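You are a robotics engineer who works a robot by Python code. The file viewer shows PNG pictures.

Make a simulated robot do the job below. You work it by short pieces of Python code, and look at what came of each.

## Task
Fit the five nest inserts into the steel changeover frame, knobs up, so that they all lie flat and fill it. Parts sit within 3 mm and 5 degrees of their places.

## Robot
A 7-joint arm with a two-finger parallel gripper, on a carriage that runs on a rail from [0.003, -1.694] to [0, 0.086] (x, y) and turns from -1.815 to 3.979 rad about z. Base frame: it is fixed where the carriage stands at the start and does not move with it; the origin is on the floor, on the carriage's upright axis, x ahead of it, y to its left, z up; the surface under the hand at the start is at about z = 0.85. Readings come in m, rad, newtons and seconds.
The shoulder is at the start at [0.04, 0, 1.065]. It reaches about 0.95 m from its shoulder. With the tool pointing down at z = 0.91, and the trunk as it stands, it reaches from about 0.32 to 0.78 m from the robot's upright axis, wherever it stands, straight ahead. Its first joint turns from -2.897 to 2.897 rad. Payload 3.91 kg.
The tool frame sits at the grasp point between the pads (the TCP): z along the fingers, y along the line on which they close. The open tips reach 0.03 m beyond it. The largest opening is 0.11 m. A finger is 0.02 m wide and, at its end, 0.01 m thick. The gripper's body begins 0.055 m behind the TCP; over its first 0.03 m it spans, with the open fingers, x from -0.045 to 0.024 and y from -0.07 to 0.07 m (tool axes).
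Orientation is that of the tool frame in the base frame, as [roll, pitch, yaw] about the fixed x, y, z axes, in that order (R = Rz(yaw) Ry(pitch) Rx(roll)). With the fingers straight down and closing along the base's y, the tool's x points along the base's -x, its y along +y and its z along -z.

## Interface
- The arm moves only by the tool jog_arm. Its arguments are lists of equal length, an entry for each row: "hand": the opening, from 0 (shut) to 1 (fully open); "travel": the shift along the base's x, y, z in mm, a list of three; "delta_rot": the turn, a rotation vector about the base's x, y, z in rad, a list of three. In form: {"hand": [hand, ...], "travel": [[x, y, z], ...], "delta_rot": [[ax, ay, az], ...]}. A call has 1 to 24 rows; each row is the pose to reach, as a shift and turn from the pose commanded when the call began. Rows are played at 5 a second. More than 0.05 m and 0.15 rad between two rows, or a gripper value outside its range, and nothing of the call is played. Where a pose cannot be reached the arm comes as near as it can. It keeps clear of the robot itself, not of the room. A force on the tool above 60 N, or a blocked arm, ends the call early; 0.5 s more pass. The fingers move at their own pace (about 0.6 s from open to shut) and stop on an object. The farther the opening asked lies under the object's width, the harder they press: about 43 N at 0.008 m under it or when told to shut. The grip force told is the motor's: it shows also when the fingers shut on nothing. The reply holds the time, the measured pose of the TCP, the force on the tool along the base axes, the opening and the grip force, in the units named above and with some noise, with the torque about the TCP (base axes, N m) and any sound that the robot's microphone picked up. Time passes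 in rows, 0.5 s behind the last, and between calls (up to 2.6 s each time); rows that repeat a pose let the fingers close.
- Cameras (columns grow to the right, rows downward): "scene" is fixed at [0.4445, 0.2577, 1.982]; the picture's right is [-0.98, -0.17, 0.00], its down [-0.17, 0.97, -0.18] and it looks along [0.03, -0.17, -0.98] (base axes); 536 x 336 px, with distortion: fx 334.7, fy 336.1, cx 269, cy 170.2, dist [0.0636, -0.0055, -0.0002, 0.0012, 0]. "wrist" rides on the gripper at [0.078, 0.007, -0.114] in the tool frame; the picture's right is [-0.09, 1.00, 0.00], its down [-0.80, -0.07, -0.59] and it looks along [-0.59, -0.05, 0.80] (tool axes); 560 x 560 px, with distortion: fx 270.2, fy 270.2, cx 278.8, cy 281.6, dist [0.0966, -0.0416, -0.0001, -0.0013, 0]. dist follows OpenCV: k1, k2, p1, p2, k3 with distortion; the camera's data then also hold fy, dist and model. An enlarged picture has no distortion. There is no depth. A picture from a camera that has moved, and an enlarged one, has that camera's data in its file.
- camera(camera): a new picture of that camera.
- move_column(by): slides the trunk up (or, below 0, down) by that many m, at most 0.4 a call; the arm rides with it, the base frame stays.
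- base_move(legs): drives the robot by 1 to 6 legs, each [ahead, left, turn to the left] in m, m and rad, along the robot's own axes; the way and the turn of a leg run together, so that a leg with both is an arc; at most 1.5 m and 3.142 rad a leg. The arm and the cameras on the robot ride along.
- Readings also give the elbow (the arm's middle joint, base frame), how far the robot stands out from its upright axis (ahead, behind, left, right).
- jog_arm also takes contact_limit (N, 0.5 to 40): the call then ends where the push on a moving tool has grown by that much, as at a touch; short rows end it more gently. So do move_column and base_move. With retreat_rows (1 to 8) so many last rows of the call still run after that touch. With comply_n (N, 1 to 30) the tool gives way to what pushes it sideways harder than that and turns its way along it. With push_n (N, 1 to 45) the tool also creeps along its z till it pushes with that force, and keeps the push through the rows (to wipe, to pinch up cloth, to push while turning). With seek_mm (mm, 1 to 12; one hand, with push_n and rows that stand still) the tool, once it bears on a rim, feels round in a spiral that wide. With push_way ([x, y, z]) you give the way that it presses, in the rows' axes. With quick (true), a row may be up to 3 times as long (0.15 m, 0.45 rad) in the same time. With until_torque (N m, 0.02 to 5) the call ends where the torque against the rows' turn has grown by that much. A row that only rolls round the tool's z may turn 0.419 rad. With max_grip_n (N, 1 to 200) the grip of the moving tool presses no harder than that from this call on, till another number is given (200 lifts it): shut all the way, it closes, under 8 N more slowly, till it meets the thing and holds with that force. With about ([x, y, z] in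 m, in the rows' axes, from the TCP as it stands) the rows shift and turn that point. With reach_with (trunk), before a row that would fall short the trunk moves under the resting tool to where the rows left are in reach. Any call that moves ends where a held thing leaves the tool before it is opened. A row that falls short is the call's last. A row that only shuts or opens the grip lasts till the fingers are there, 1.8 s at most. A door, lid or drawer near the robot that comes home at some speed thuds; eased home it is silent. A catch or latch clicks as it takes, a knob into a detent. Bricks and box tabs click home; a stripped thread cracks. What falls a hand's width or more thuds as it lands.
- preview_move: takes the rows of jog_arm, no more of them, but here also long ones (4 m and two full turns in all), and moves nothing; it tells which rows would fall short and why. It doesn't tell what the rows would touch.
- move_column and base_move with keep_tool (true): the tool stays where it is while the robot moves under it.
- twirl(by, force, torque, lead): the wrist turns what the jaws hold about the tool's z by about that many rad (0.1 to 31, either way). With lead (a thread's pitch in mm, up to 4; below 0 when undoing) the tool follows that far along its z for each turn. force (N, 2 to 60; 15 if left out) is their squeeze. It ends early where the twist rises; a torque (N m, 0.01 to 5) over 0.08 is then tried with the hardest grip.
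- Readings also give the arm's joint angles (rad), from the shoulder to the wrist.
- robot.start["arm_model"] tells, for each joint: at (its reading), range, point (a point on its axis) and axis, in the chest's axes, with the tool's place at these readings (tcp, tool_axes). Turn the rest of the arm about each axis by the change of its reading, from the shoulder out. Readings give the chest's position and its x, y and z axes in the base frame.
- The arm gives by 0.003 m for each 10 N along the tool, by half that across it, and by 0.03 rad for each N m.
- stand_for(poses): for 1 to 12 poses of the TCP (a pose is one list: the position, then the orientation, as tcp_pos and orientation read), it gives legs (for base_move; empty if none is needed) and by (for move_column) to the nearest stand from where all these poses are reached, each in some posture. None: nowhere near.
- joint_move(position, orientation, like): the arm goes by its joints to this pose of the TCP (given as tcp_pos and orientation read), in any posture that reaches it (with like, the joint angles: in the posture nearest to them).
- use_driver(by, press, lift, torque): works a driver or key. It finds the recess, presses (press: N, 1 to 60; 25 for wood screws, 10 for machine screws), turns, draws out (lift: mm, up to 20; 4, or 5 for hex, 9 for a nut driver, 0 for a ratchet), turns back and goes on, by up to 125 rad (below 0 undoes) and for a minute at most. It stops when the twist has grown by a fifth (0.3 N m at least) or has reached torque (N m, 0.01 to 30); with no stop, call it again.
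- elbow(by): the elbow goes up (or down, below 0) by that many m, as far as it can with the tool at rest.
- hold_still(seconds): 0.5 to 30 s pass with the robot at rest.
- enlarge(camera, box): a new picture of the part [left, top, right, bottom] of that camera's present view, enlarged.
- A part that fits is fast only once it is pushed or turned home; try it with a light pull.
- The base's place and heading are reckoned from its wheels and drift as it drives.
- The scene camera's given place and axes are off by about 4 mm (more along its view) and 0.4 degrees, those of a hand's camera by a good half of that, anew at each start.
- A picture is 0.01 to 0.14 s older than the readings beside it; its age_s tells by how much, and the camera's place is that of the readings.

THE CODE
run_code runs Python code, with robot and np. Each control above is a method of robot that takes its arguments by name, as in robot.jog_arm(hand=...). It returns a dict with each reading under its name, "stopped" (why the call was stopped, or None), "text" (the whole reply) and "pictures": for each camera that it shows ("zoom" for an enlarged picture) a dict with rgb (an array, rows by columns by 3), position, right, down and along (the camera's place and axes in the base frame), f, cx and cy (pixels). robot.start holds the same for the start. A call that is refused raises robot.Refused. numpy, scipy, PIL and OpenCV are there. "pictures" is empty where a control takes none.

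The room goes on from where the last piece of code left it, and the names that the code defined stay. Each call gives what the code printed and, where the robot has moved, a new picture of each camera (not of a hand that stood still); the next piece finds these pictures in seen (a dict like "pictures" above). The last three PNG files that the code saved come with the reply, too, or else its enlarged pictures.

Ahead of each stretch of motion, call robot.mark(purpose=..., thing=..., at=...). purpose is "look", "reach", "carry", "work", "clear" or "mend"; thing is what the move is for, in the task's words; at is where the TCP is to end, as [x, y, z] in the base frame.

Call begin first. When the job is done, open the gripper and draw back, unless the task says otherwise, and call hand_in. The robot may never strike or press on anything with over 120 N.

Request:
begin()

```text
The code runs in /workdir/runs/start0.
t: 0.0
tcp_pos: [0.4458, -0.2091, 1.17]
orientation: [3.14, 0.0, -3.141]
contact_force: [0.6, 0.2, 0.3]
torque: [-0.02, -0.01, 0.01]
opening: 0.1099
gripper_force: 0.2
joint angles: [0.522, 0.162, 0.052, 1.676, -0.009, 1.304, -0.468]
elbow: [0.1284, -0.0466, 1.4358]
trunk travel left (down, up): [-0.51, 0.08]
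robot x, y, heading: [0.0009, 0.0, -0.0]
stands out: [0.497, 0.209, 0.296, 1.904]
chest position: [-0.0004, 0.0002, 1.0646]
chest axes: [[1.0, 0.0, 0.0], [0.0, 1.0, 0.0], [0.0, 0.0, 1.0]]
at 0 s; pictures: scene, wrist
```

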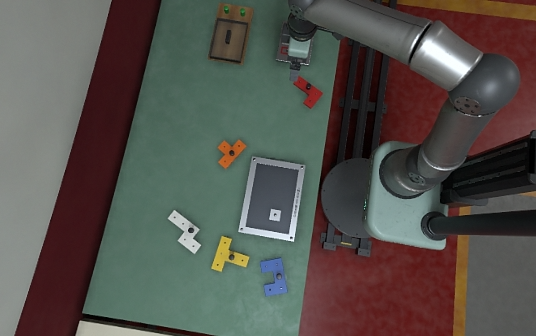

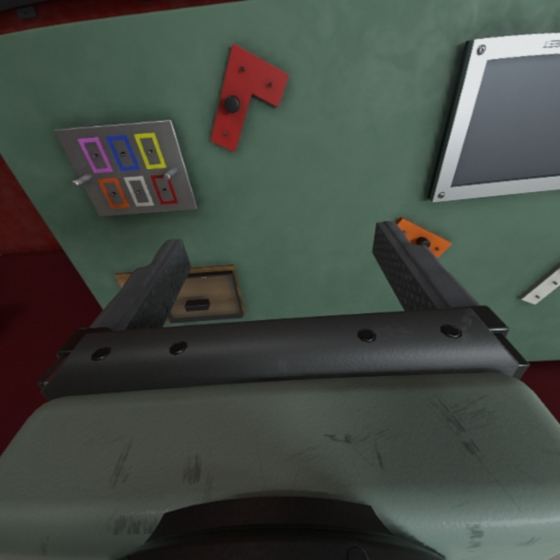

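```python
print(robot.start.keys())
for k,v in robot.start['pictures'].items():
    print(k,{a:(b if a!='rgb' else b.shape) for a,b in v.items()})
print(robot.start['arm_model'])
from PIL import Image
z1=robot.enlarge(camera='scene',box=[225,145,320,250])
print(z1['text'])
print({a:(b if a!='rgb' else b.shape) for a,b in z1['pictures']['zoom'].items()})
z2=robot.enlarge(camera='scene',box=[155,195,305,310])
z3=robot.enlarge(camera='scene',box=[200,60,340,180])
```

```text
dict_keys(['stopped', 'text', 't', 'tcp_pos', 'orientation', 'contact_force', 'torque', 'opening', 'gripper_force', 'joint angles', 'elbow', 'trunk travel left (down, up)', 'robot x, y, heading', 'stands out', 'chest position', 'chest axes', 'pictures', 'arm_model'])
scene {'position': array([0.4445, 0.2577, 1.982 ]), 'right': array([-0.9848, -0.1738,  0.    ]), 'down': array([-0.1711,  0.9692, -0.1773]), 'along': array([ 0.0308, -0.1746, -0.9842]), 'f': 334.7, 'cx': 269.0, 'cy': 170.2, 'fy': 336.1, 'dist': array([ 0.0636, -0.0055, -0.0002,  0.0012,  0.    ]), 'model': 'radial', 'age_s': 0.061, 'rgb': (336, 536, 3)}
wrist {'position': array([ 0.3648, -0.203 ,  1.2838]), 'right': array([ 8.700e-02,  9.962e-01, -6.000e-04]), 'down': array([ 0.8013, -0.0697,  0.5941]), 'along': array([ 0.5918, -0.052 , -0.8043]), 'f': 270.2, 'cx': 278.8, 'cy': 281.6, 'fy': 270.2, 'dist': array([ 0.0966, -0.0416, -0.0001, -0.0013,  0.    ]), 'model': 'radial', 'age_s': 0.024, 'rgb': (560, 560, 3)}
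{'at': [0.52168, 0.16232, 0.05271, 1.67621, -0.00873, 1.30341, -0.4674], 'range': [[-2.86234, 2.86234], [-1.46608, 2.05949], [-2.56563, 2.56563], [0.03491, 2.56563], [-2.86234, 2.86234], [-2.00713, 2.00713], [-3.00197, 3.00197]], 'point': [[0.04, 0.0, -0.16], [0.04, 0.0, 0.0], [0.056, -0.0092, 0.1125], [0.1265, -0.0474, 0.3689], [0.2345, -0.1023, 0.3749], [0.4452, -0.2087, 0.3102], [0.4452, -0.2087, 0.2402]], 'axis': [[0.0, 0.0, -1.0], [0.4983, 0.867, 0.0], [0.1401, -0.0805, 0.9869], [0.4526, 0.8917, 0.0085], [0.861, -0.4345, -0.2643], [0.4506, 0.8927, 0.0], [-0.0001, 0.0001, -1.0]], 'slides': [False, False, False, False, False, False, False], 'tcp': [0.4452, -0.2087, 0.1052], 'tool_axes': [[-1.0, 0.0, 0.0001], [0.0, 1.0, 0.0001], [-0.0001, 0.0001, -1.0]]}
3.18 times; it has an f, cx and cy of its own
{'position': array([0.4445, 0.2577, 1.982 ]), 'right': array([-0.9848, -0.1738,  0.    ]), 'down': array([-0.1711,  0.9692, -0.1773]), 'along': array([ 0.0308, -0.1746, -0.9842]), 'f': 1065.4, 'cx': 256.9, 'cy': 79.7, 'age_s': 0.061, 'rgb': (332, 536, 3)}
at 0 s; pictures: 002_zoom.png, 003_zoom.png, 004_zoom.png
```

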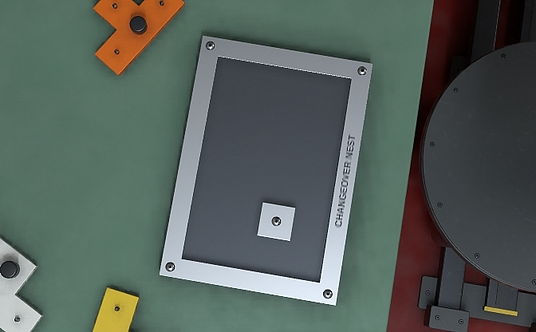

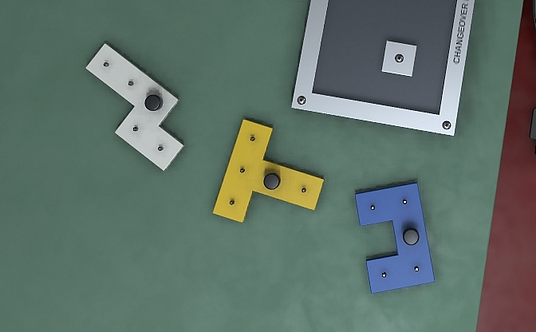

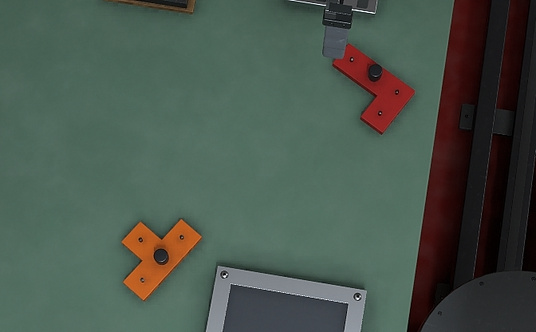

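```python
import cv2
def zoom(cx,cy,cam='scene',w=89,h=56):
    r=robot.enlarge(camera=cam,box=[cx-w/2,cy-h/2,cx+w/2,cy+h/2])
    return r['pictures']['zoom']
Z={}
for n,(x,y) in dict(white=(185,232),yellow=(230,255),blue=(274,277),orange=(232,153),red=(307,92),f1=(276,178),f2=(272,200),f3=(270,222)).items():
    Z[n]=zoom(x,y)
def up(im,s=2): return cv2.resize(im,None,fx=s,fy=s,interpolation=cv2.INTER_CUBIC)
Image.fromarray(np.vstack([np.hstack([Z['white']['rgb'],Z['yellow']['rgb']]),np.hstack([Z['blue']['rgb'],Z['orange']['rgb']])])).save('a.png')
Image.fromarray(np.vstack([np.hstack([Z['red']['rgb'],Z['f1']['rgb']]),np.hstack([Z['f2']['rgb'],Z['f3']['rgb']])])).save('b.png')
for n in Z: print(n,Z[n]['f'],Z[n]['cx'],Z[n]['cy'],Z[n]['rgb'].shape)
```

```text
white 1997.8 765.6 -199.5 (332, 536, 3)
yellow 2009.4 500.9 -338.2 (332, 536, 3)
blue 2024.2 238.1 -472.5 (332, 536, 3)
orange 1994.8 487.6 267.7 (332, 536, 3)
red 2006.5 41.8 629.7 (332, 536, 3)
f1 1992.0 226.6 119.5 (332, 536, 3)
f2 1994.8 250.1 -10.7 (332, 536, 3)
f3 1997.8 262.2 -141.2 (332, 536, 3)
at 0 s; pictures: a.png, b.png
```

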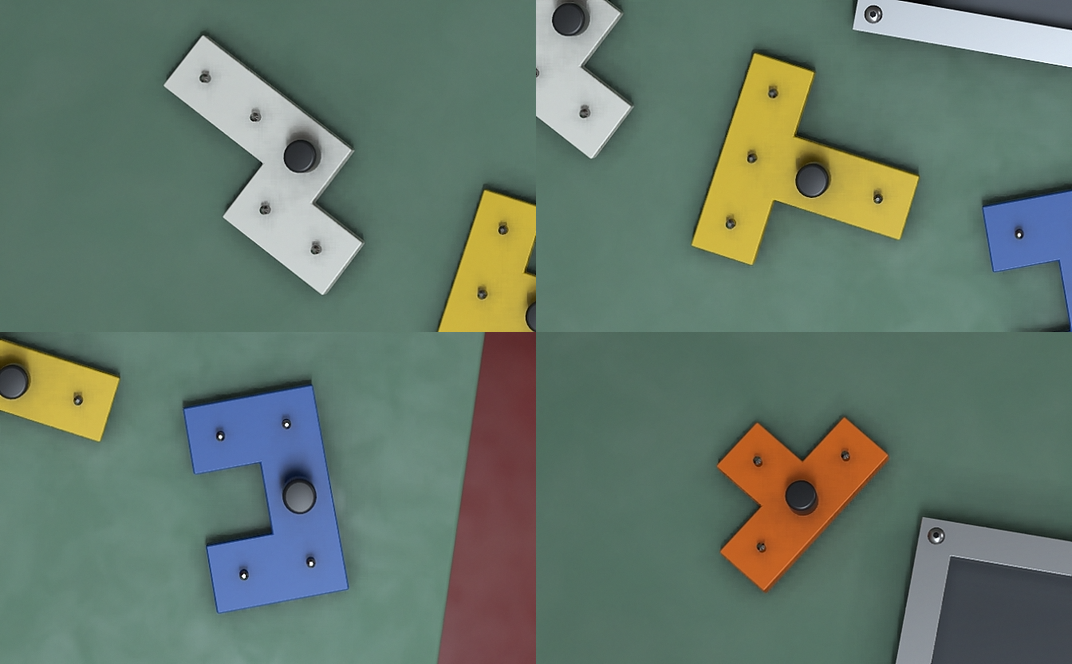

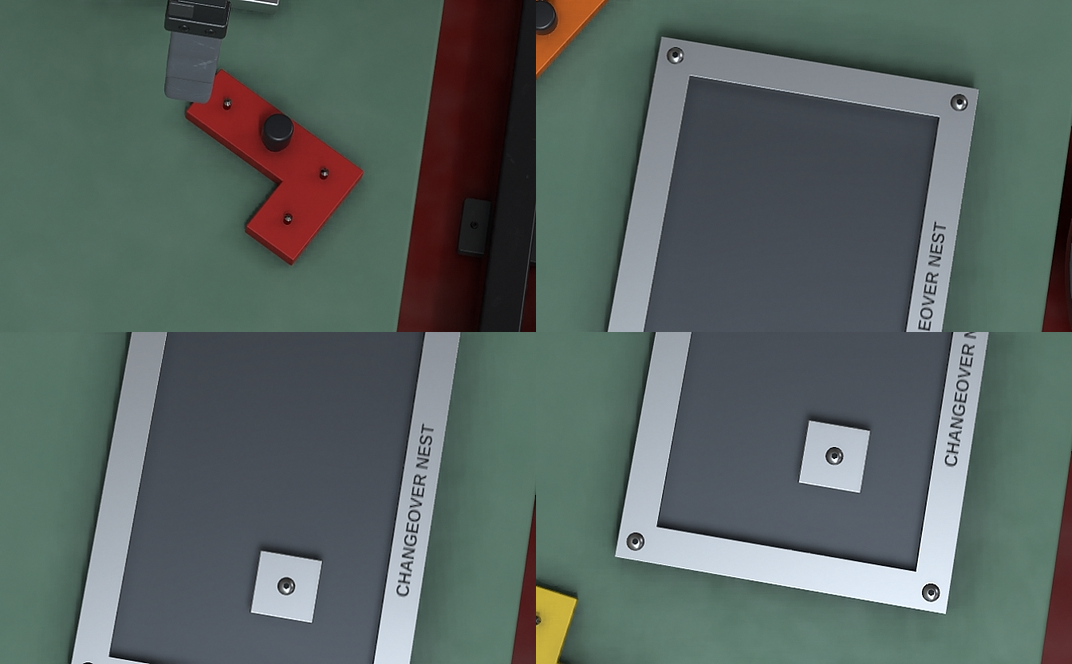

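```python
W={}
W['red']=zoom(250,98,'wrist',130,130)
W['frame']=zoom(490,115,'wrist',140,180)
W['orange']=zoom(425,238,'wrist',94,94)
for n in W: print(n,{a:(b if a!='rgb' else b.shape) for a,b in W[n].items()})
```

```text
red {'position': array([ 0.3648, -0.203 ,  1.2838]), 'right': array([ 8.700e-02,  9.962e-01, -6.000e-04]), 'down': array([ 0.8013, -0.0697,  0.5941]), 'along': array([ 0.5918, -0.052 , -0.8043]), 'f': 1192.0, 'cx': 402.8, 'cy': 1057.1, 'age_s': 0.024, 'rgb': (560, 560, 3)}
frame {'position': array([ 0.3648, -0.203 ,  1.2838]), 'right': array([ 8.700e-02,  9.962e-01, -6.000e-04]), 'down': array([ 0.8013, -0.0697,  0.5941]), 'along': array([ 0.5918, -0.052 , -0.8043]), 'f': 861.6, 'cx': -334.5, 'cy': 791.9, 'age_s': 0.024, 'rgb': (560, 560, 3)}
orange {'position': array([ 0.3648, -0.203 ,  1.2838]), 'right': array([ 8.700e-02,  9.962e-01, -6.000e-04]), 'down': array([ 0.8013, -0.0697,  0.5941]), 'along': array([ 0.5918, -0.052 , -0.8043]), 'f': 1641.2, 'cx': -583.3, 'cy': 539.5, 'age_s': 0.024, 'rgb': (560, 560, 3)}
at 0 s; pictures: 013_zoom.png, 014_zoom.png, 015_zoom.png
```

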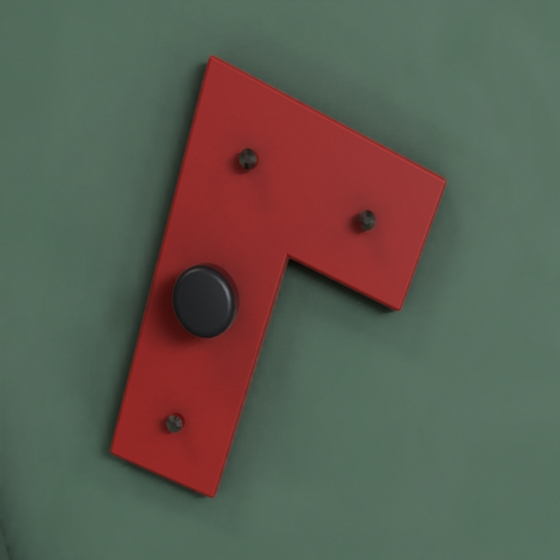

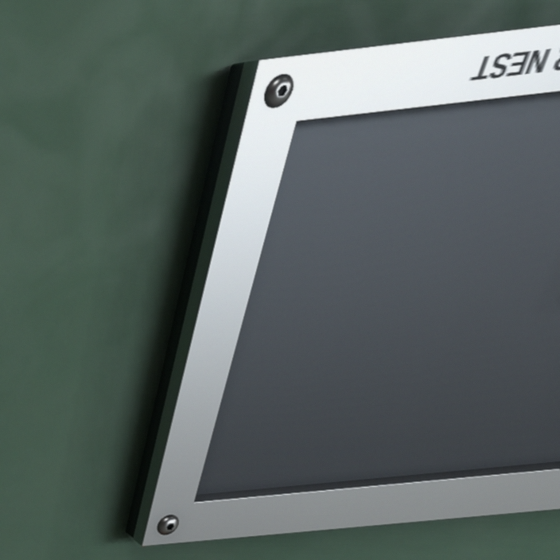

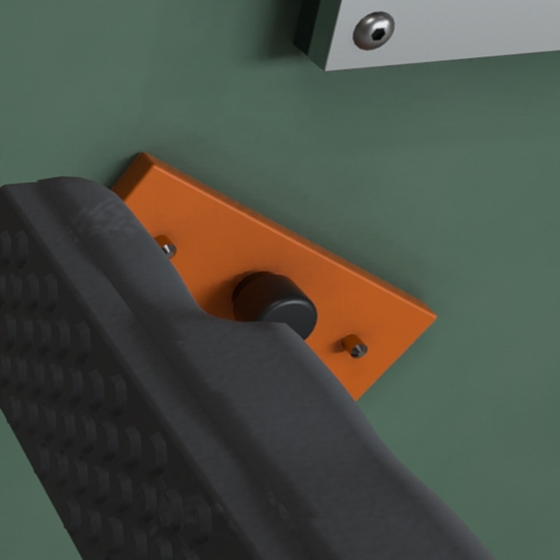

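```python
def ray(p,u,v):
    if 'dist' in p:
        K=np.array([[p['f'],0,p['cx']],[0,p.get('fy',p['f']),p['cy']],[0,0,1]])
        x,y=cv2.undistortPoints(np.array([[[u,v]]],float),K,np.array(p['dist']))[0,0]
    else:
        x=(u-p['cx'])/p['f'];y=(v-p['cy'])/p['f']
    d=p['along']+x*p['right']+y*p['down']
    return d/np.linalg.norm(d)
def onz(p,u,v,z):
    d=ray(p,u,v);return p['position']+d*(z-p['position'][2])/d[2]
def proj(p,P):
    P=np.atleast_2d(P)-p['position']
    M=np.array([p['right'],p['down'],p['along']]).T
    Q=np.linalg.solve(M,P.T).T
    x=Q[:,0]/Q[:,2];y=Q[:,1]/Q[:,2]
    if 'dist' in p:
        k1,k2,p1,p2,k3=p['dist'];r2=x*x+y*y;s=1+k1*r2+k2*r2**2+k3*r2**3
        x,y=x*s+2*p1*x*y+p2*(r2+2*x*x),y*s+p1*(r2+2*y*y)+2*p2*x*y
    return np.c_[p['f']*x+p['cx'],p.get('fy',p['f'])*y+p['cy']]
def tri(obs):
    A=np.zeros((3,3));b=np.zeros(3)
    for p,u,v in obs:
        d=ray(p,u,v);M=np.eye(3)-np.outer(d,d);A+=M;b+=M@p['position']
    P=np.linalg.solve(A,b)
    return P,[np.linalg.norm(np.cross(ray(p,u,v),P-p['position'])) for p,u,v in obs]
np.set_printoptions(precision=4,suppress=True,linewidth=150)
prs=[('red corner',(Z['red'],362,171),(W['red'],211,56)),
('red c2',(Z['red'],292,258),(W['red'],445,180)),
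('red c3',(Z['red'],246,226),(W['red'],399,310)),
('red knob',(Z['red'],278,127),(W['red'],203,301)),
('f out TL',(Z['f1'],661-536,38),(W['frame'],143,545)),
('f out TR',(Z['f1'],979-536,89),(W['frame'],259,60)),
('f in TL',(Z['f1'],689-536,76),(W['frame'],195,501)),
('f in TR',(Z['f1'],939-536,117),(W['frame'],297,121)),
('or c',(Z['orange'],765-536,589-332),(W['orange'],437,317)),
]
for n,a,b in prs: print(n,*tri([a,b]))
for z in (0.86,):
    for nm,p,u,v in [('in TL',Z['f1'],689-536,76),('in TR',Z['f1'],939-536,117),('in BL',Z['f3'],657-536,526-332),('in BR',Z['f3'],916-536,571-332),('blk',Z['f3'],809-536,421-332),('blk',Z['f3'],870-536,431-332),('blk',Z['f3'],860-536,493-332),('blk',Z['f3'],799-536,482-332)]:
        print(nm,onz(p,u,v,z))
```

```text
red corner [ 0.3356 -0.2556  0.839 ] [np.float64(0.003252348169700726), np.float64(0.003252348169700665)]
red c2 [ 0.3695 -0.1912  0.8444] [np.float64(0.0029001231396547076), np.float64(0.002900123139654644)]
red c3 [ 0.4004 -0.2079  0.8402] [np.float64(0.0020322877108131846), np.float64(0.002032287710813239)]
red knob [ 0.3918 -0.2673  0.8537] [np.float64(0.0020341965005847636), np.float64(0.0020341965005847436)]
f out TL [0.5443 0.0225 0.8604] [np.float64(0.0013320916942259485), np.float64(0.0013320916942258722)]
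f out TR [0.358  0.0201 0.862 ] [np.float64(0.002543198891786565), np.float64(0.0025431988917864494)]
f in TL [0.524  0.0419 0.8613] [np.float64(0.001713797569938319), np.float64(0.0017137975699383372)]
f in TR [0.3779 0.0403 0.8621] [np.float64(0.002628451812590503), np.float64(0.0026284518125904853)]
or c [0.6269 0.0775 0.853 ] [np.float64(0.0006694534801416446), np.float64(0.0006694534801415699)]
in TL [0.5257 0.041  0.86  ]
in TR [0.3804 0.0397 0.86  ]
in BL [0.5238 0.258  0.86  ]
in BR [0.3786 0.2573 0.86  ]
blk [0.4509 0.1864 0.86  ]
blk [0.4164 0.1859 0.86  ]
blk [0.4162 0.2207 0.86  ]
blk [0.4506 0.2206 0.86  ]
at 0 s; pictures: none, as the robot has not moved
```

```python
zt=0.860
pins=dict(white=[(205,77),(255,116),(300,156),(265,209),(316,248)],
yellow=[(773-536,92),(752-536,157),(731-536,223),(812-536,180),(878-536,197)],
blue=[(220,435-332),(287,423-332),(299,495-332),(311,562-332),(244,574-332)],
orange=[(845-536,456-332),(801-536,496-332),(761-536,548-332),(758-536,461-332)],
red=[(227,104),(277,135),(324,174),(288,219)])
for n in pins:
    print(n); print(np.array([onz(Z[n],u,v,zt+0.004) for u,v in pins[n]])[:,:2])
```

```text
white
[[0.7587 0.2669]
 [0.7267 0.283 ]
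 [0.6975 0.2999]
 [0.7103 0.3312]
 [0.6783 0.3468]]
yellow
[[0.5796 0.3187]
 [0.584  0.3544]
 [0.5883 0.3902]
 [0.5497 0.3606]
 [0.5129 0.3632]]
blue
[[0.4347 0.3685]
 [0.4006 0.3561]
 [0.388  0.3915]
 [0.376  0.4239]
 [0.4098 0.4361]]
orange
[[ 0.5956 -0.0057]
 [ 0.616   0.022 ]
 [ 0.6327  0.0559]
 [ 0.6445  0.0059]]
red
[[ 0.4263 -0.2723]
 [ 0.394  -0.2581]
 [ 0.363  -0.2388]
 [ 0.3796 -0.2074]]
at 0 s; pictures: none, as the robot has not moved
```

```python
cells=dict(white=[(0,0),(1,0),(2,0),(0,1),(-1,1)],yellow=[(-1,0),(0,0),(1,0),(1,1),(1,-1)],blue=[(0,0),(0,1),(0,-1),(1,1),(1,-1)],orange=[(0,0),(1,0),(0,1),(0,-1)],red=[(1,0),(0,0),(-1,0),(-1,1)])
pose0=dict(white=(0.695,0.299,-27.5),yellow=(0.5487,0.359,-7),blue=(0.388,0.390,20),orange=(0.614,0.025,-32),red=(0.394,-0.2556,-28))
def rotc(c,k):
    for _ in range(k): c=[(-y,x) for x,y in c]
    return c
free={(i,j) for i in range(4) for j in range(6)}-{(1,4)}
sols=[]
def solve(free,left,cur):
    if not left: sols.append(dict(cur));return
    n=left[0]
    for k in range(4):
        for (i,j) in free:
            s={(i+a,j+b) for a,b in rotc(cells[n],k)}
            if s<=free: solve(free-s,left[1:],cur+[(n,(i,j,k))])
solve(free,list(cells),[])
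for s in sols:
    print(s,{n:((s[n][2]*90-pose0[n][2]+180)%360-180) for n in s})
    g=[['#']*4 for _ in range(6)]
    for n,(i,j,k) in s.items():
        for a,b in rotc(cells[n],k): g[j+b][i+a]=n[0].upper() if (a,b)==(0,0) else n[0]
    print('\n'.join(' '.join(r[::-1]) for r in g))
```

```text
{'white': (3, 3, 1), 'yellow': (1, 1, 3), 'blue': (1, 5, 3), 'orange': (3, 1, 2), 'red': (0, 2, 3)} {'white': 117.5, 'yellow': -83, 'blue': -110, 'orange': -148, 'red': -62}
o y y y
O o Y r
o w y R
W w r r
w b # b
w b B b
at 0 s; pictures: none, as the robot has not moved
```

```python
Image.fromarray(up(Z['red']['rgb'][50:280,160:390],4)).save('a.png')
W['red6']=zoom(235,112,'wrist',94,94)
Image.fromarray(up(W['red6']['rgb'],2)).save('b.png')
W['fing']=zoom(280,280,'wrist',330,330)
Image.fromarray(up(W['fing']['rgb'],2)).save('c.png')
```

```text
at 0 s; pictures: a.png, b.png, c.png
```

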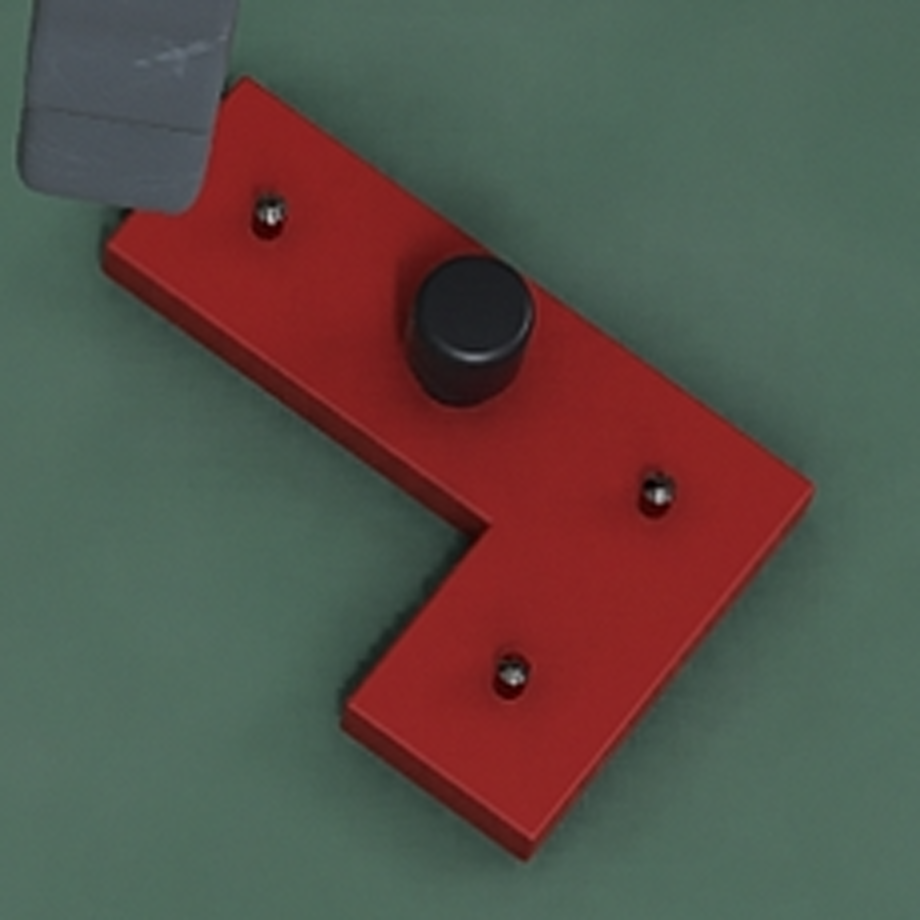

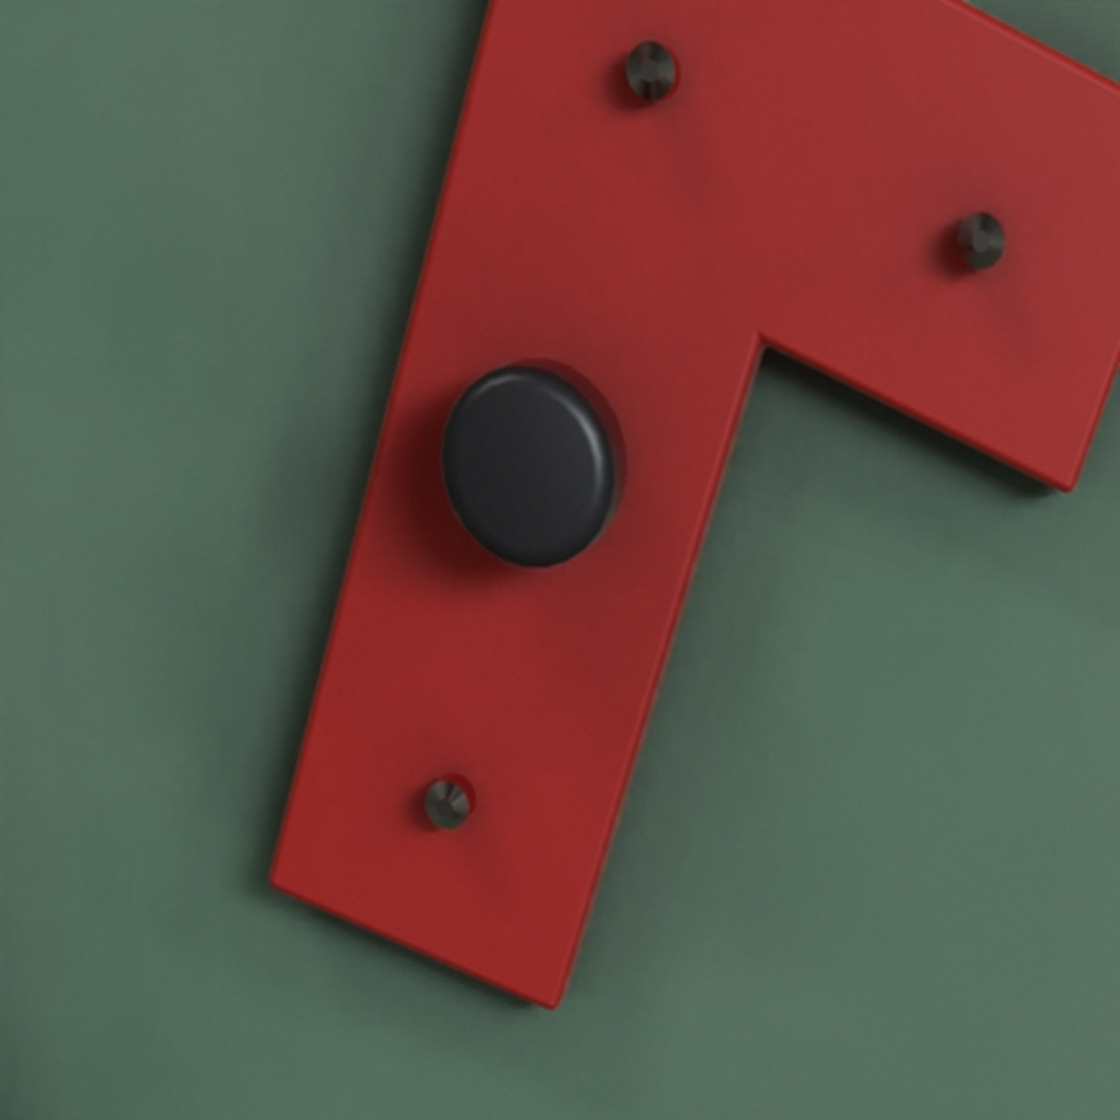

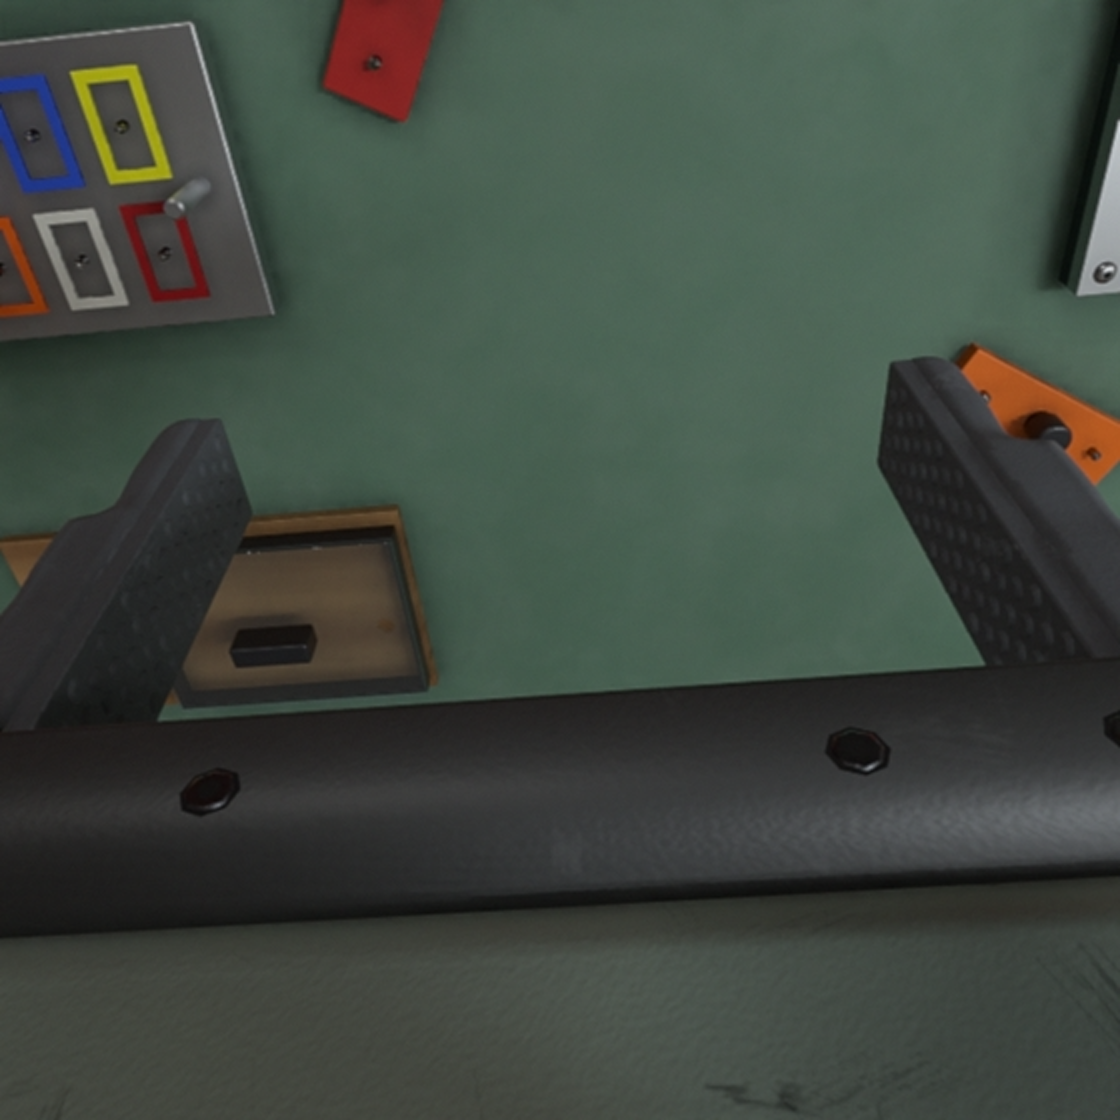

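```python
from scipy.spatial.transform import Rotation as Rot
from scipy.optimize import least_squares
from scipy.ndimage import map_coordinates, gaussian_filter1d
def outline(cs):
    S=set(cs);E={}
    for (i,j) in S:
        if (i,j-1) not in S:E[(i-.5,j-.5)]=(i+.5,j-.5)
        if (i+1,j) not in S:E[(i+.5,j-.5)]=(i+.5,j+.5)
        if (i,j+1) not in S:E[(i+.5,j+.5)]=(i-.5,j+.5)
        if (i-1,j) not in S:E[(i-.5,j+.5)]=(i-.5,j-.5)
    p=min(E);L=[p]
    while E[L[-1]]!=p:L.append(E[L[-1]])
    L=np.array(L);V=[];N=[]
    for k in range(len(L)):
        a=L[k]-L[k-1];b=L[(k+1)%len(L)]-L[k]
        if abs(a@b)<.5: V.append(L[k]);N.append(np.array([a[1],-a[0]])+np.array([b[1],-b[0]]))
    return np.array(V),np.array(N)
OUT={n:outline(c) for n,c in cells.items()}
def Rz(a): return np.array([[np.cos(a),-np.sin(a),0],[np.sin(a),np.cos(a),0],[0,0,1]])
def rv(v): return Rot.from_rotvec(v).as_matrix()
def camR(p):
    U,_,Vt=np.linalg.svd(np.array([p['right'],p['down'],p['along']]).T);return U@Vt
# parameters: name -> value ; priors name -> (mean, sigma)
X={};PR={}
def addp(n,v,s): X[n]=np.array(v,float).reshape(-1);PR[n]=(X[n].copy(),np.ones(len(X[n]))*s)
addp('scene',np.zeros(6),np.array([.003,.003,.006,.005,.005,.005]))
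addp('wrist',np.zeros(6),np.array([.002,.002,.003,.003,.003,.003]))
addp('fs',[0,0],.004)
addp('zt',.85,.005);addp('t',.010,.002);addp('c',.036,.0005);addp('g',.0006,.001)
addp('frame',[.4521,.149,.007],1);addp('fd',[.0005,.0005,.02,.0172,.014],np.array([.001,.001,.002,.001,.004]))
for n,(x,y,a) in pose0.items(): addp(n+'0',[x,y,0,0,0,np.radians(a)],np.array([1,1,1e-5,1e-4,1e-4,1]))
def cam(view,X):
    p=view['pic'];R=view['R'];T=p['position'];d=X[view['cam']]
    T=T+R@d[:3];R=R@rv(d[3:])
    if view.get('stop'):
        e=X[view['stop']];T=T+e[:3];R=rv(e[3:])@R
    return R,T,p['f']*(1+X['fs'][0 if view['cam']=='scene' else 1])
def pj(view,X,P,C=None):
    R,T,f=C or cam(view,X);Q=(np.atleast_2d(P)-T)@R;p=view['pic']
    return np.c_[f*Q[:,0]/Q[:,2]+p['cx'],f*Q[:,1]/Q[:,2]+p['cy']]
def pieceT(key,X):
    q=X[key];return rv([q[3],q[4],0])@Rz(q[5]),np.array([q[0],q[1],X['zt'][0]+q[2]])
def poly(obj,X):
    if obj[0]=='f':
        c=X['c'][0];fd=X['fd'];sq=np.array([[-1,-1],[1,-1],[1,1],[-1,1.]])
        h=np.array([2*c+fd[0],3*c+fd[1]])
        V={'in':sq[::-1]*h,'out':sq*(h+fd[2]),'blk':sq*fd[3]+np.array([-.5*c,1.5*c])}[obj[1]]
        q=X['frame'];return np.c_[V,np.zeros(4)]@Rz(q[2]).T+[q[0],q[1],X['zt'][0]+fd[4]]
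    _,n,key,top=obj;V,N=OUT[n];V=V*X['c'][0]-N*X['g'][0];R,T=pieceT(key,X)
    return np.c_[V,np.full(len(V),X['t'][0]-.0005 if top else .0005)]@R.T+T
def feat(n,rgb):
    r,g,b=[rgb[...,i].astype(float) for i in range(3)]
    return {'red':r-.85*g,'orange':r-.9*b,'yellow':(r+g)/2-1.05*b,'blue':b-(r+g)/2,'white':(r+b)/2,'f':(r+g+b)/3}[n]
def measure(view,objs,win,step=.004,thr=None):
    C=cam(view,X);rgb=view['pic']['rgb'];H,Wd=rgb.shape[:2];out=[]
    for o in objs:
        if o=='frame': todo=[(('f',k),'f') for k in ('in','out','blk')]
        elif o in('in','out','blk'): todo=[(('f',o),'f')]
        else: todo=[(('p',o[0],o[1],tp),o[0]) for tp in (1,0)]
        for obj,n in todo:
            F=feat(n,rgb);P=poly(obj,X);idx=[];uv=[];ss=[]
            for k in range(len(P)):
                a,b=P[k],P[(k+1)%len(P)];L=np.linalg.norm(b-a);e=(b-a)/L;nr=np.cross(e,[0,0,1])
                if obj[0]=='p':
                    vis=(C[1]-a)@nr>0
                    if vis==bool(obj[3]): continue
                for s in np.arange(.004,L-.003,step):
                    Q=a+e*s
                    if ((Q-C[1])@C[0])[2]<.03: continue
                    if view.get('occ') and view['occ'](view,Q,obj): continue
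                    u,u2,u3=pj(view,X,[Q,Q+e*.001,Q+nr*.001],C)
                    if not(win+5<u[0]<Wd-win-5 and win+5<u[1]<H-win-5): continue
                    tg=(u2-u)/np.linalg.norm(u2-u);nn=np.array([tg[1],-tg[0]]);nn*=np.sign(nn@(u3-u))
                    ts=np.arange(-win-3,win+3.01,.25)
                    pts=u+ts[:,None,None]*nn+np.arange(-3,4)[None,:,None]*tg
                    pr=map_coordinates(F,[pts[...,1],pts[...,0]],order=1).mean(1)
                    gr=-gaussian_filter1d(pr,3,order=1)*4;gr[:12]=0;gr[-12:]=0
                    i=int(gr.argmax())
                    if obj[0]=='p' and not obj[3]:
                        pk=[j for j in range(13,len(gr)-13) if gr[j]>=gr[j-1] and gr[j]>gr[j+1] and gr[j]>.35*gr[i]]
                        if pk:i=pk[-1]
                    if gr[i]<(thr or 4) or i<=12 or i>=len(gr)-13: continue
                    dd=.5*(gr[i-1]-gr[i+1])/(gr[i-1]-2*gr[i]+gr[i+1])
                    idx.append(k);uv.append(u+nn*(ts[i]+dd*.25));ss.append(s/L)
            if idx: out.append((obj,np.array(idx),np.array(uv),np.array(ss)))
    view['m']=out;view['objs']=objs
def vres(view,X):
    C=cam(view,X);r=[]
    for obj,idx,uv,ss in view['m']:
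        P=poly(obj,X);a=P[idx];b=P[(idx+1)%len(P)];Q=a+(b-a)*ss[:,None]
        u=pj(view,X,Q,C);t=pj(view,X,Q+(b-a)*.01,C)-u;t/=np.linalg.norm(t,axis=1)[:,None]
        d=(uv-u)[:,0]*t[:,1]-(uv-u)[:,1]*t[:,0]
        w=.5 if(obj[0]=='p' and not obj[3]) else 1
        r.append(d*w*view.get('w',1))
    return np.concatenate(r) if r else np.zeros(0)
def deps(v):
    s={v['cam'],'fs','zt','c',v.get('stop')}
    for m in v['m']: s|={'frame','fd'} if m[0][0]=='f' else {m[0][2],'t','g'}
    return s
def fit(views,keys,it=6,verbose=False):
    off={};n=0
    for k in keys: off[k]=n;n+=len(X[k])
    for _ in range(it):
        A=np.zeros((n,n));b=np.zeros(n)
        for v in views:
            r=vres(v,X)
            if not len(r): continue
            J=np.zeros((len(r),n))
            for k in deps(v)&set(keys):
                for i in range(len(X[k])):
                    X[k][i]+=1e-6;J[:,off[k]+i]=(vres(v,X)-r)/1e-6;X[k][i]-=1e-6
            sc=max(.7,1.5*np.median(abs(r)));w=1/(1+(r/sc)**2)**(2 if _>1 else 1)
            A+=J.T@(J*w[:,None]);b-=J.T@(r*w)
        for k in keys:
            m,s=PR[k];sl=slice(off[k],off[k]+len(m));A[sl,sl]+=np.diag(1/s**2);b[sl]-=(X[k]-m)/s**2
        d=np.linalg.solve(A,b)
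        for k in keys:X[k]+=d[off[k]:off[k]+len(X[k])]
    sd=np.sqrt(np.diag(np.linalg.inv(A)))
    if verbose:
        for k in keys:
            if verbose is True or k in verbose: print(k,np.round(X[k]*1000,2),'+-',np.round(sd[off[k]:off[k]+len(X[k])]*1000,2))
        print('med res',[round(float(np.median(abs(vres(v,X)))),2) for v in views if v['m']])
def draw(view,s=2,extra=()):
    im=up(view['pic']['rgb'],s).copy();q=lambda u:tuple(int(round(((x+.5)*s-.5)*8)) for x in np.clip(u,-1e4,1e4))
    for obj,idx,uv,ss in view['m']:
        U=pj(view,X,poly(obj,X))
        for k in set(idx):cv2.line(im,q(U[k]),q(U[(k+1)%len(U)]),(0,255,255),1,cv2.LINE_AA,3)
        for u in uv:cv2.circle(im,q(u),12,(255,0,255),-1,cv2.LINE_AA,3)
    for P in extra:
        U=pj(view,X,P)
        for k in range(len(U)):cv2.line(im,q(U[k]),q(U[(k+1)%len(U)]),(0,255,0),1,cv2.LINE_AA,3)
    return im
def mkview(p,camn,stop=None,**k): return dict(pic=p,cam=camn,R=camR(p),stop=stop,m=[],**k)
VS=[]
for n in cells:
    v=mkview(Z[n],'scene');VS.append(v)
    for win in(10,5,3):
        measure(v,[(n,n+'0')],win);fit([v],[n+'0'])
fv=[mkview(Z[k],'scene') for k in('f1','f3')];VS+=fv
for win in(8,4,3):
    for v in fv: measure(v,['frame'],win)
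    fit(fv,['frame','fd'])
fit(VS,[n+'0' for n in cells]+['frame','fd','c','g','t'],verbose=True)
Image.fromarray(np.vstack([np.hstack([draw(VS[i],1),draw(VS[i+1],1)]) for i in(0,2,4)])).save('a.png')
```

```text
white0 [ 694.76  299.7    -0.      0.      0.   -461.67] +- [0.17 0.12 0.01 0.1  0.1  2.22]
yellow0 [ 548.75  359.79   -0.     -0.      0.   -125.56] +- [0.12 0.11 0.01 0.1  0.1  2.36]
blue0 [388.45 390.7    0.    -0.    -0.   350.65] +- [0.1  0.13 0.01 0.1  0.1  2.64]
orange0 [ 614.39   24.36   -0.     -0.      0.   -546.94] +- [0.15 0.18 0.01 0.1  0.1  3.26]
red0 [ 394.96 -256.75   -0.     -0.      0.   -486.37] +- [0.21 0.28 0.01 0.1  0.1  3.72]
frame [452.31 149.52   6.66] +- [0.04 0.26 0.47]
fd [ 0.36  0.44 19.69 17.23 16.15] +- [0.17 0.25 0.07 0.12 2.68]
c [35.98] +- [0.06]
g [0.62] +- [0.08]
t [9.03] +- [0.74]
med res [0.11, 0.05, 0.24, 0.1, 0.13, 0.1, 0.05]
at 0 s; pictures: a.png
```

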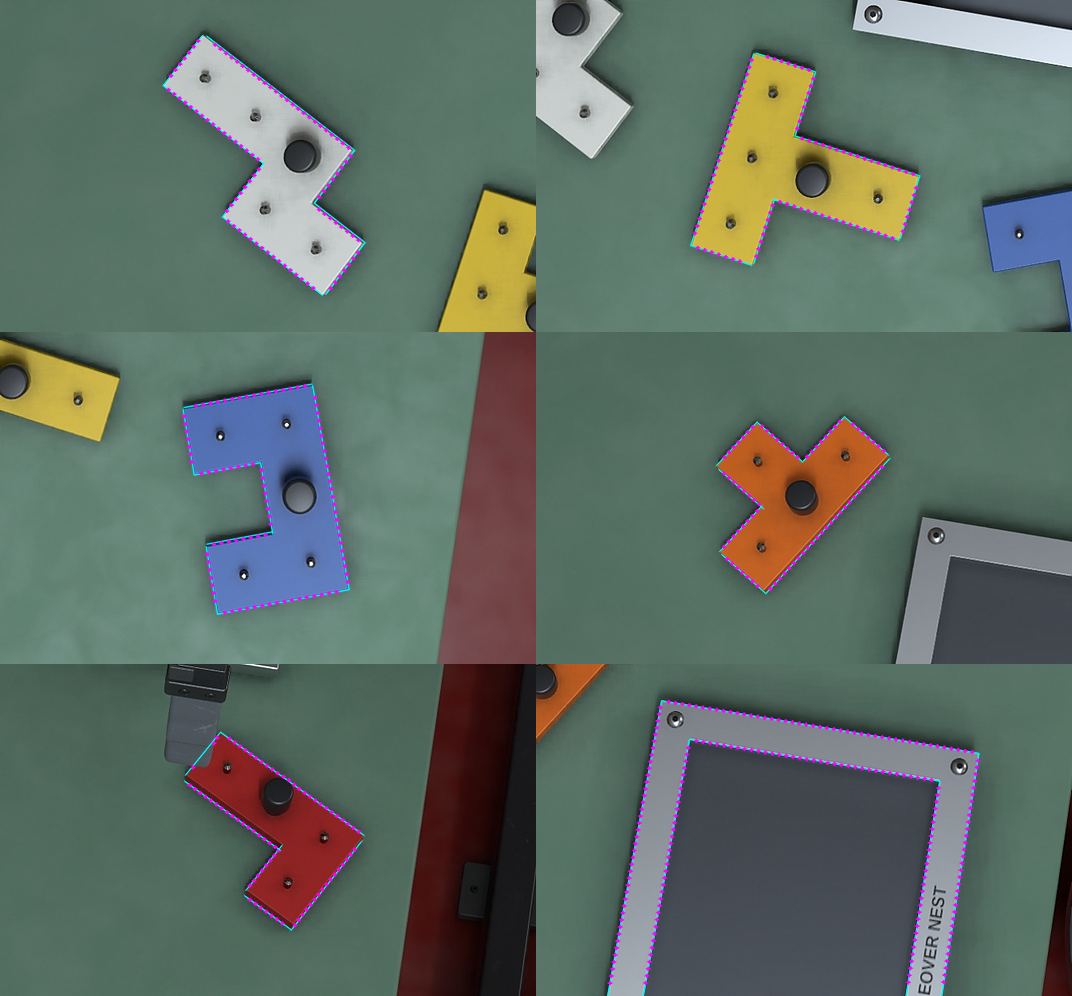

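```python
SP=np.array([.0003,.0003,.0003,.001,.001,.001])
addp('s0',np.zeros(6),SP)
vr=mkview(W['red'],'wrist','s0');vf=mkview(W['frame'],'wrist','s0');vo=mkview(W['orange'],'wrist','s0')
def shiftfit(v,objs,P,uv,wins=(10,5,3)):
    # temporary shift of the stop so that P falls on uv
    st=v['stop'];old=X[st].copy();opr=PR[st]
    X[st][:3]=P-onz(v['pic'],*uv,P[2]);PR[st]=(X[st].copy(),np.array([.01]*3+[.02]*3))
    for w in wins: measure(v,objs,w);fit([v],[st])
    measure(v,objs,3)
    X[st]=old;PR[st]=opr
def near(P,q): return P[np.argmin(np.linalg.norm(P[:,:2]-q,axis=1))]
shiftfit(vr,[('red','red0')],near(poly(('p','red','red0',1),X),[.388,-.233]),(288,256))
shiftfit(vf,['frame'],near(poly(('f','in'),X),[.38,.04]),(297,121))
VW=[vr,vf]
allk=lambda:[k for k in X]
fit(VS+VW,allk(),it=10,verbose=True)
Image.fromarray(np.hstack([draw(vr,1),draw(vf,1),draw(vo,1,[poly(('p','orange','orange0',1),X)])])).save('a.png')
```

```text
scene [ 1.51 -0.34 -1.81  2.56  2.54  0.58] +- [2.53 2.4  4.83 2.05 2.37 2.71]
wrist [ 0.28  0.34  1.29 -0.42  1.42  1.36] +- [1.85 1.84 2.5  2.03 2.06 2.29]
fs [-0.49  2.14] +- [3.62 2.7 ]
zt [850.2] +- [3.34]
t [8.74] +- [0.69]
c [36.01] +- [0.22]
g [0.54] +- [0.06]
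frame [448.56 145.99   5.76] +- [2.41 2.54 2.67]
fd [ 0.31  0.41 19.71 17.22 18.22] +- [0.12 0.19 0.12 0.15 0.91]
white0 [ 691.49  295.98   -0.      0.     -0.   -462.58] +- [3.23 3.31 0.01 0.1  0.1  3.42]
yellow0 [ 545.35  356.33   -0.     -0.      0.   -126.43] +- [2.78 3.54 0.01 0.1  0.1  3.53]
blue0 [384.88 387.48   0.     0.     0.   349.3 ] +- [2.62 3.68 0.01 0.1  0.1  3.62]
orange0 [ 610.9    20.12   -0.     -0.      0.   -546.94] +- [2.73 2.2  0.01 0.1  0.1  4.22]
red0 [ 390.39 -261.95   -0.      0.      0.   -489.38] +- [2.36 2.12 0.01 0.1  0.1  2.96]
s0 [ 0.01  0.01 -0.01  0.21 -0.07 -0.03] +- [0.3  0.3  0.3  0.96 0.97 0.98]
med res [0.08, 0.08, 0.18, 0.07, 0.17, 0.1, 0.07, 0.1, 0.17]
at 0 s; pictures: a.png
```

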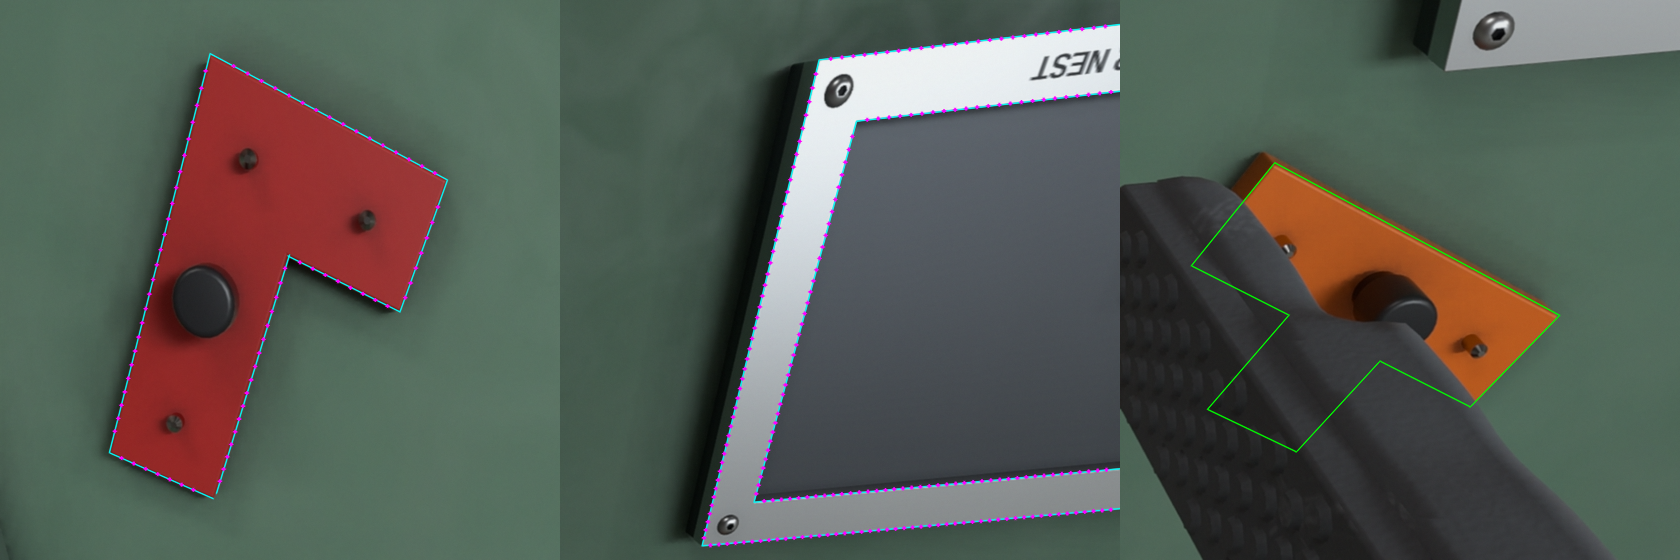

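```python
sol=sols[0]
def target(n):
    i,j,k=sol[n];q=X['frame'];c=X['c'][0]
    return (Rz(q[2])@[(i-1.5)*c,(j-2.5)*c,0])[:2]+q[:2], q[2]+k*np.pi/2
wrap=lambda a:(a+np.pi)%(2*np.pi)-np.pi
gy=dict(red=17,orange=59,white=-71,yellow=83,blue=90)
cmd=dict(p=np.array(robot.start['tcp_pos'],float),R=np.eye(3),h=1.0)
poses=[]
for n in gy:
    a=np.radians(gy[n]);tp,ta=target(n);b=a+wrap(ta-X[n+'0'][5])
    for P,y in((np.r_[X[n+'0'][:2],.892],a),(np.r_[tp,.90],b)):
        r=robot.preview_move(hand=[.35],travel=[list((P-cmd['p'])*1000)],delta_rot=[[0,0,y]])
        print(n,P,np.degrees(y).round(),r['text'])
        poses.append(list(P)+[np.pi,0,wrap(np.pi+y)])
print(robot.stand_for(poses=poses)['text'])
```

```text
red [ 0.3904 -0.2619  0.892 ] 17.0 every row is in reach
red [0.3946 0.1277 0.9   ] -45.0 every row is in reach
orange [0.6109 0.0201 0.892 ] 59.0 every row is in reach
orange [0.5029 0.0923 0.9   ] -89.0 every row is in reach
white [0.6915 0.296  0.892 ] -71.0 every row is in reach
white [0.5025 0.1643 0.9   ] 46.0 every row is in reach
yellow [0.5453 0.3563 0.892 ] 83.0 every row is in reach
yellow [0.4309 0.0919 0.9   ] 1.0 every row is in reach
blue [0.3849 0.3875 0.892 ] 90.0 every row is in reach
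blue [0.43   0.2359 0.9   ] -20.0 every row is in reach
legs: [[-0.0001, 0.0766, 0.0]]
by: 0.0
at 0 s; pictures: scene, wrist
```

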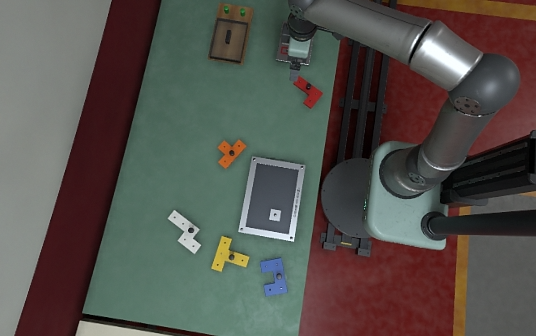

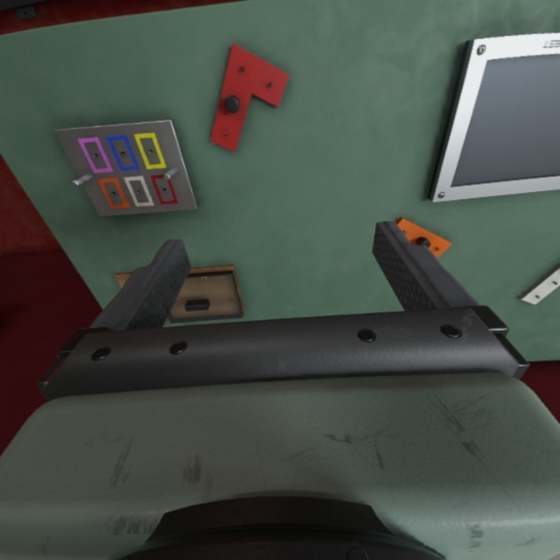

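```python
R0=np.diag([-1.,1,-1])
last=robot.start
def toolR(r): return Rot.from_euler('xyz',r['orientation']).as_matrix()
def yawof(r):
    M=toolR(r)@R0.T;return np.arctan2(M[1,0],M[0,0])
def show(r):
    M=toolR(r)@R0.T;y=yawof(r)
    print('t',r['t'],'stop',r['stopped'],'p',r['tcp_pos'],'yaw %.2f'%np.degrees(y),'tilt',Rot.from_matrix(M@Rz(-y)).as_rotvec()[:2].round(4),'F',r['contact_force'],'T',r['torque'],'open',r['opening'],'gf',r['gripper_force'],'q',r['joint angles'],'trunk',r['trunk travel left (down, up)'],r['robot x, y, heading'])
def plan(P,yaw,h,via=(),vmax=.042,wmax=.135,turn=(0,1),nmin=3,tilt=(0,0),hs=(0,.8)):
    p0=np.array(last['tcp_pos']);y0=yawof(last);dy=wrap(yaw-y0)
    ctrl=np.array([p0]+[np.array(v,float) for v in via]+[np.array(P,float)])
    u=np.linspace(0,1,400);C=np.repeat(ctrl[None],400,0)
    while C.shape[1]>1:C=C[:,:-1]*(1-u)[:,None,None]+C[:,1:]*u[:,None,None]
    C=C[:,0];s=np.r_[0,np.cumsum(np.linalg.norm(np.diff(C,axis=0),axis=1))]+u*1e-9;s/=s[-1]
    e=Rot.from_matrix(rv([*tilt,0])@Rz(yaw)@R0@(Rz(dy)@toolR(last)).T).as_rotvec()
    for n in range(nmin,25):
        k=np.arange(n)+.5;v=np.minimum(1,np.minimum(k,n-k)/2.5);f=np.cumsum(v)/v.sum()
        T=np.array([np.interp(f,s,C[:,i]) for i in range(3)]).T-p0
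        g=np.clip((f-turn[0])/(turn[1]-turn[0]),0,1)
        ds=np.linalg.norm(np.diff(np.vstack([[0,0,0],T]),axis=0),axis=1).max();dw=abs(np.diff(np.r_[0,g*dy])).max()
        if ds<=vmax and dw<=wmax:break
    assert ds<.05 and dw<.15,(ds,dw)
    D=[Rot.from_matrix(rv(e*gi)@Rz(dy*gi)).as_rotvec().tolist() for gi in g]
    H=cmd['h']+(h-cmd['h'])*np.clip((f-hs[0])/(hs[1]-hs[0]),0,1)
    return dict(hand=H.tolist(),travel=(T*1000).tolist(),delta_rot=D)
def jog(rows,**k):
    global last
    last=robot.jog_arm(**rows,**k);cmd['h']=rows['hand'][-1];show(last);return last
kp=X['red0'][:2]
robot.mark(purpose='reach',thing='red nest insert',at=[*kp,.892])
r=jog(plan([*kp,.93],np.radians(17),.36,via=[[*kp,1.03]]))
```

```text
t 2.3 stop None p [0.3889, -0.2609, 0.9294] yaw 16.88 tilt [-0.0056 -0.0007] F [0.5, -0.1, -0.1] T [-0.01, -0.01, 0.0] open 0.04 gf 0.0 q [0.656, 0.412, 0.019, 2.077, -0.017, 0.648, -0.92] trunk [-0.51, 0.08] [0.0009, 0.0, -0.0]
at 2 s; pictures: scene, wrist
```

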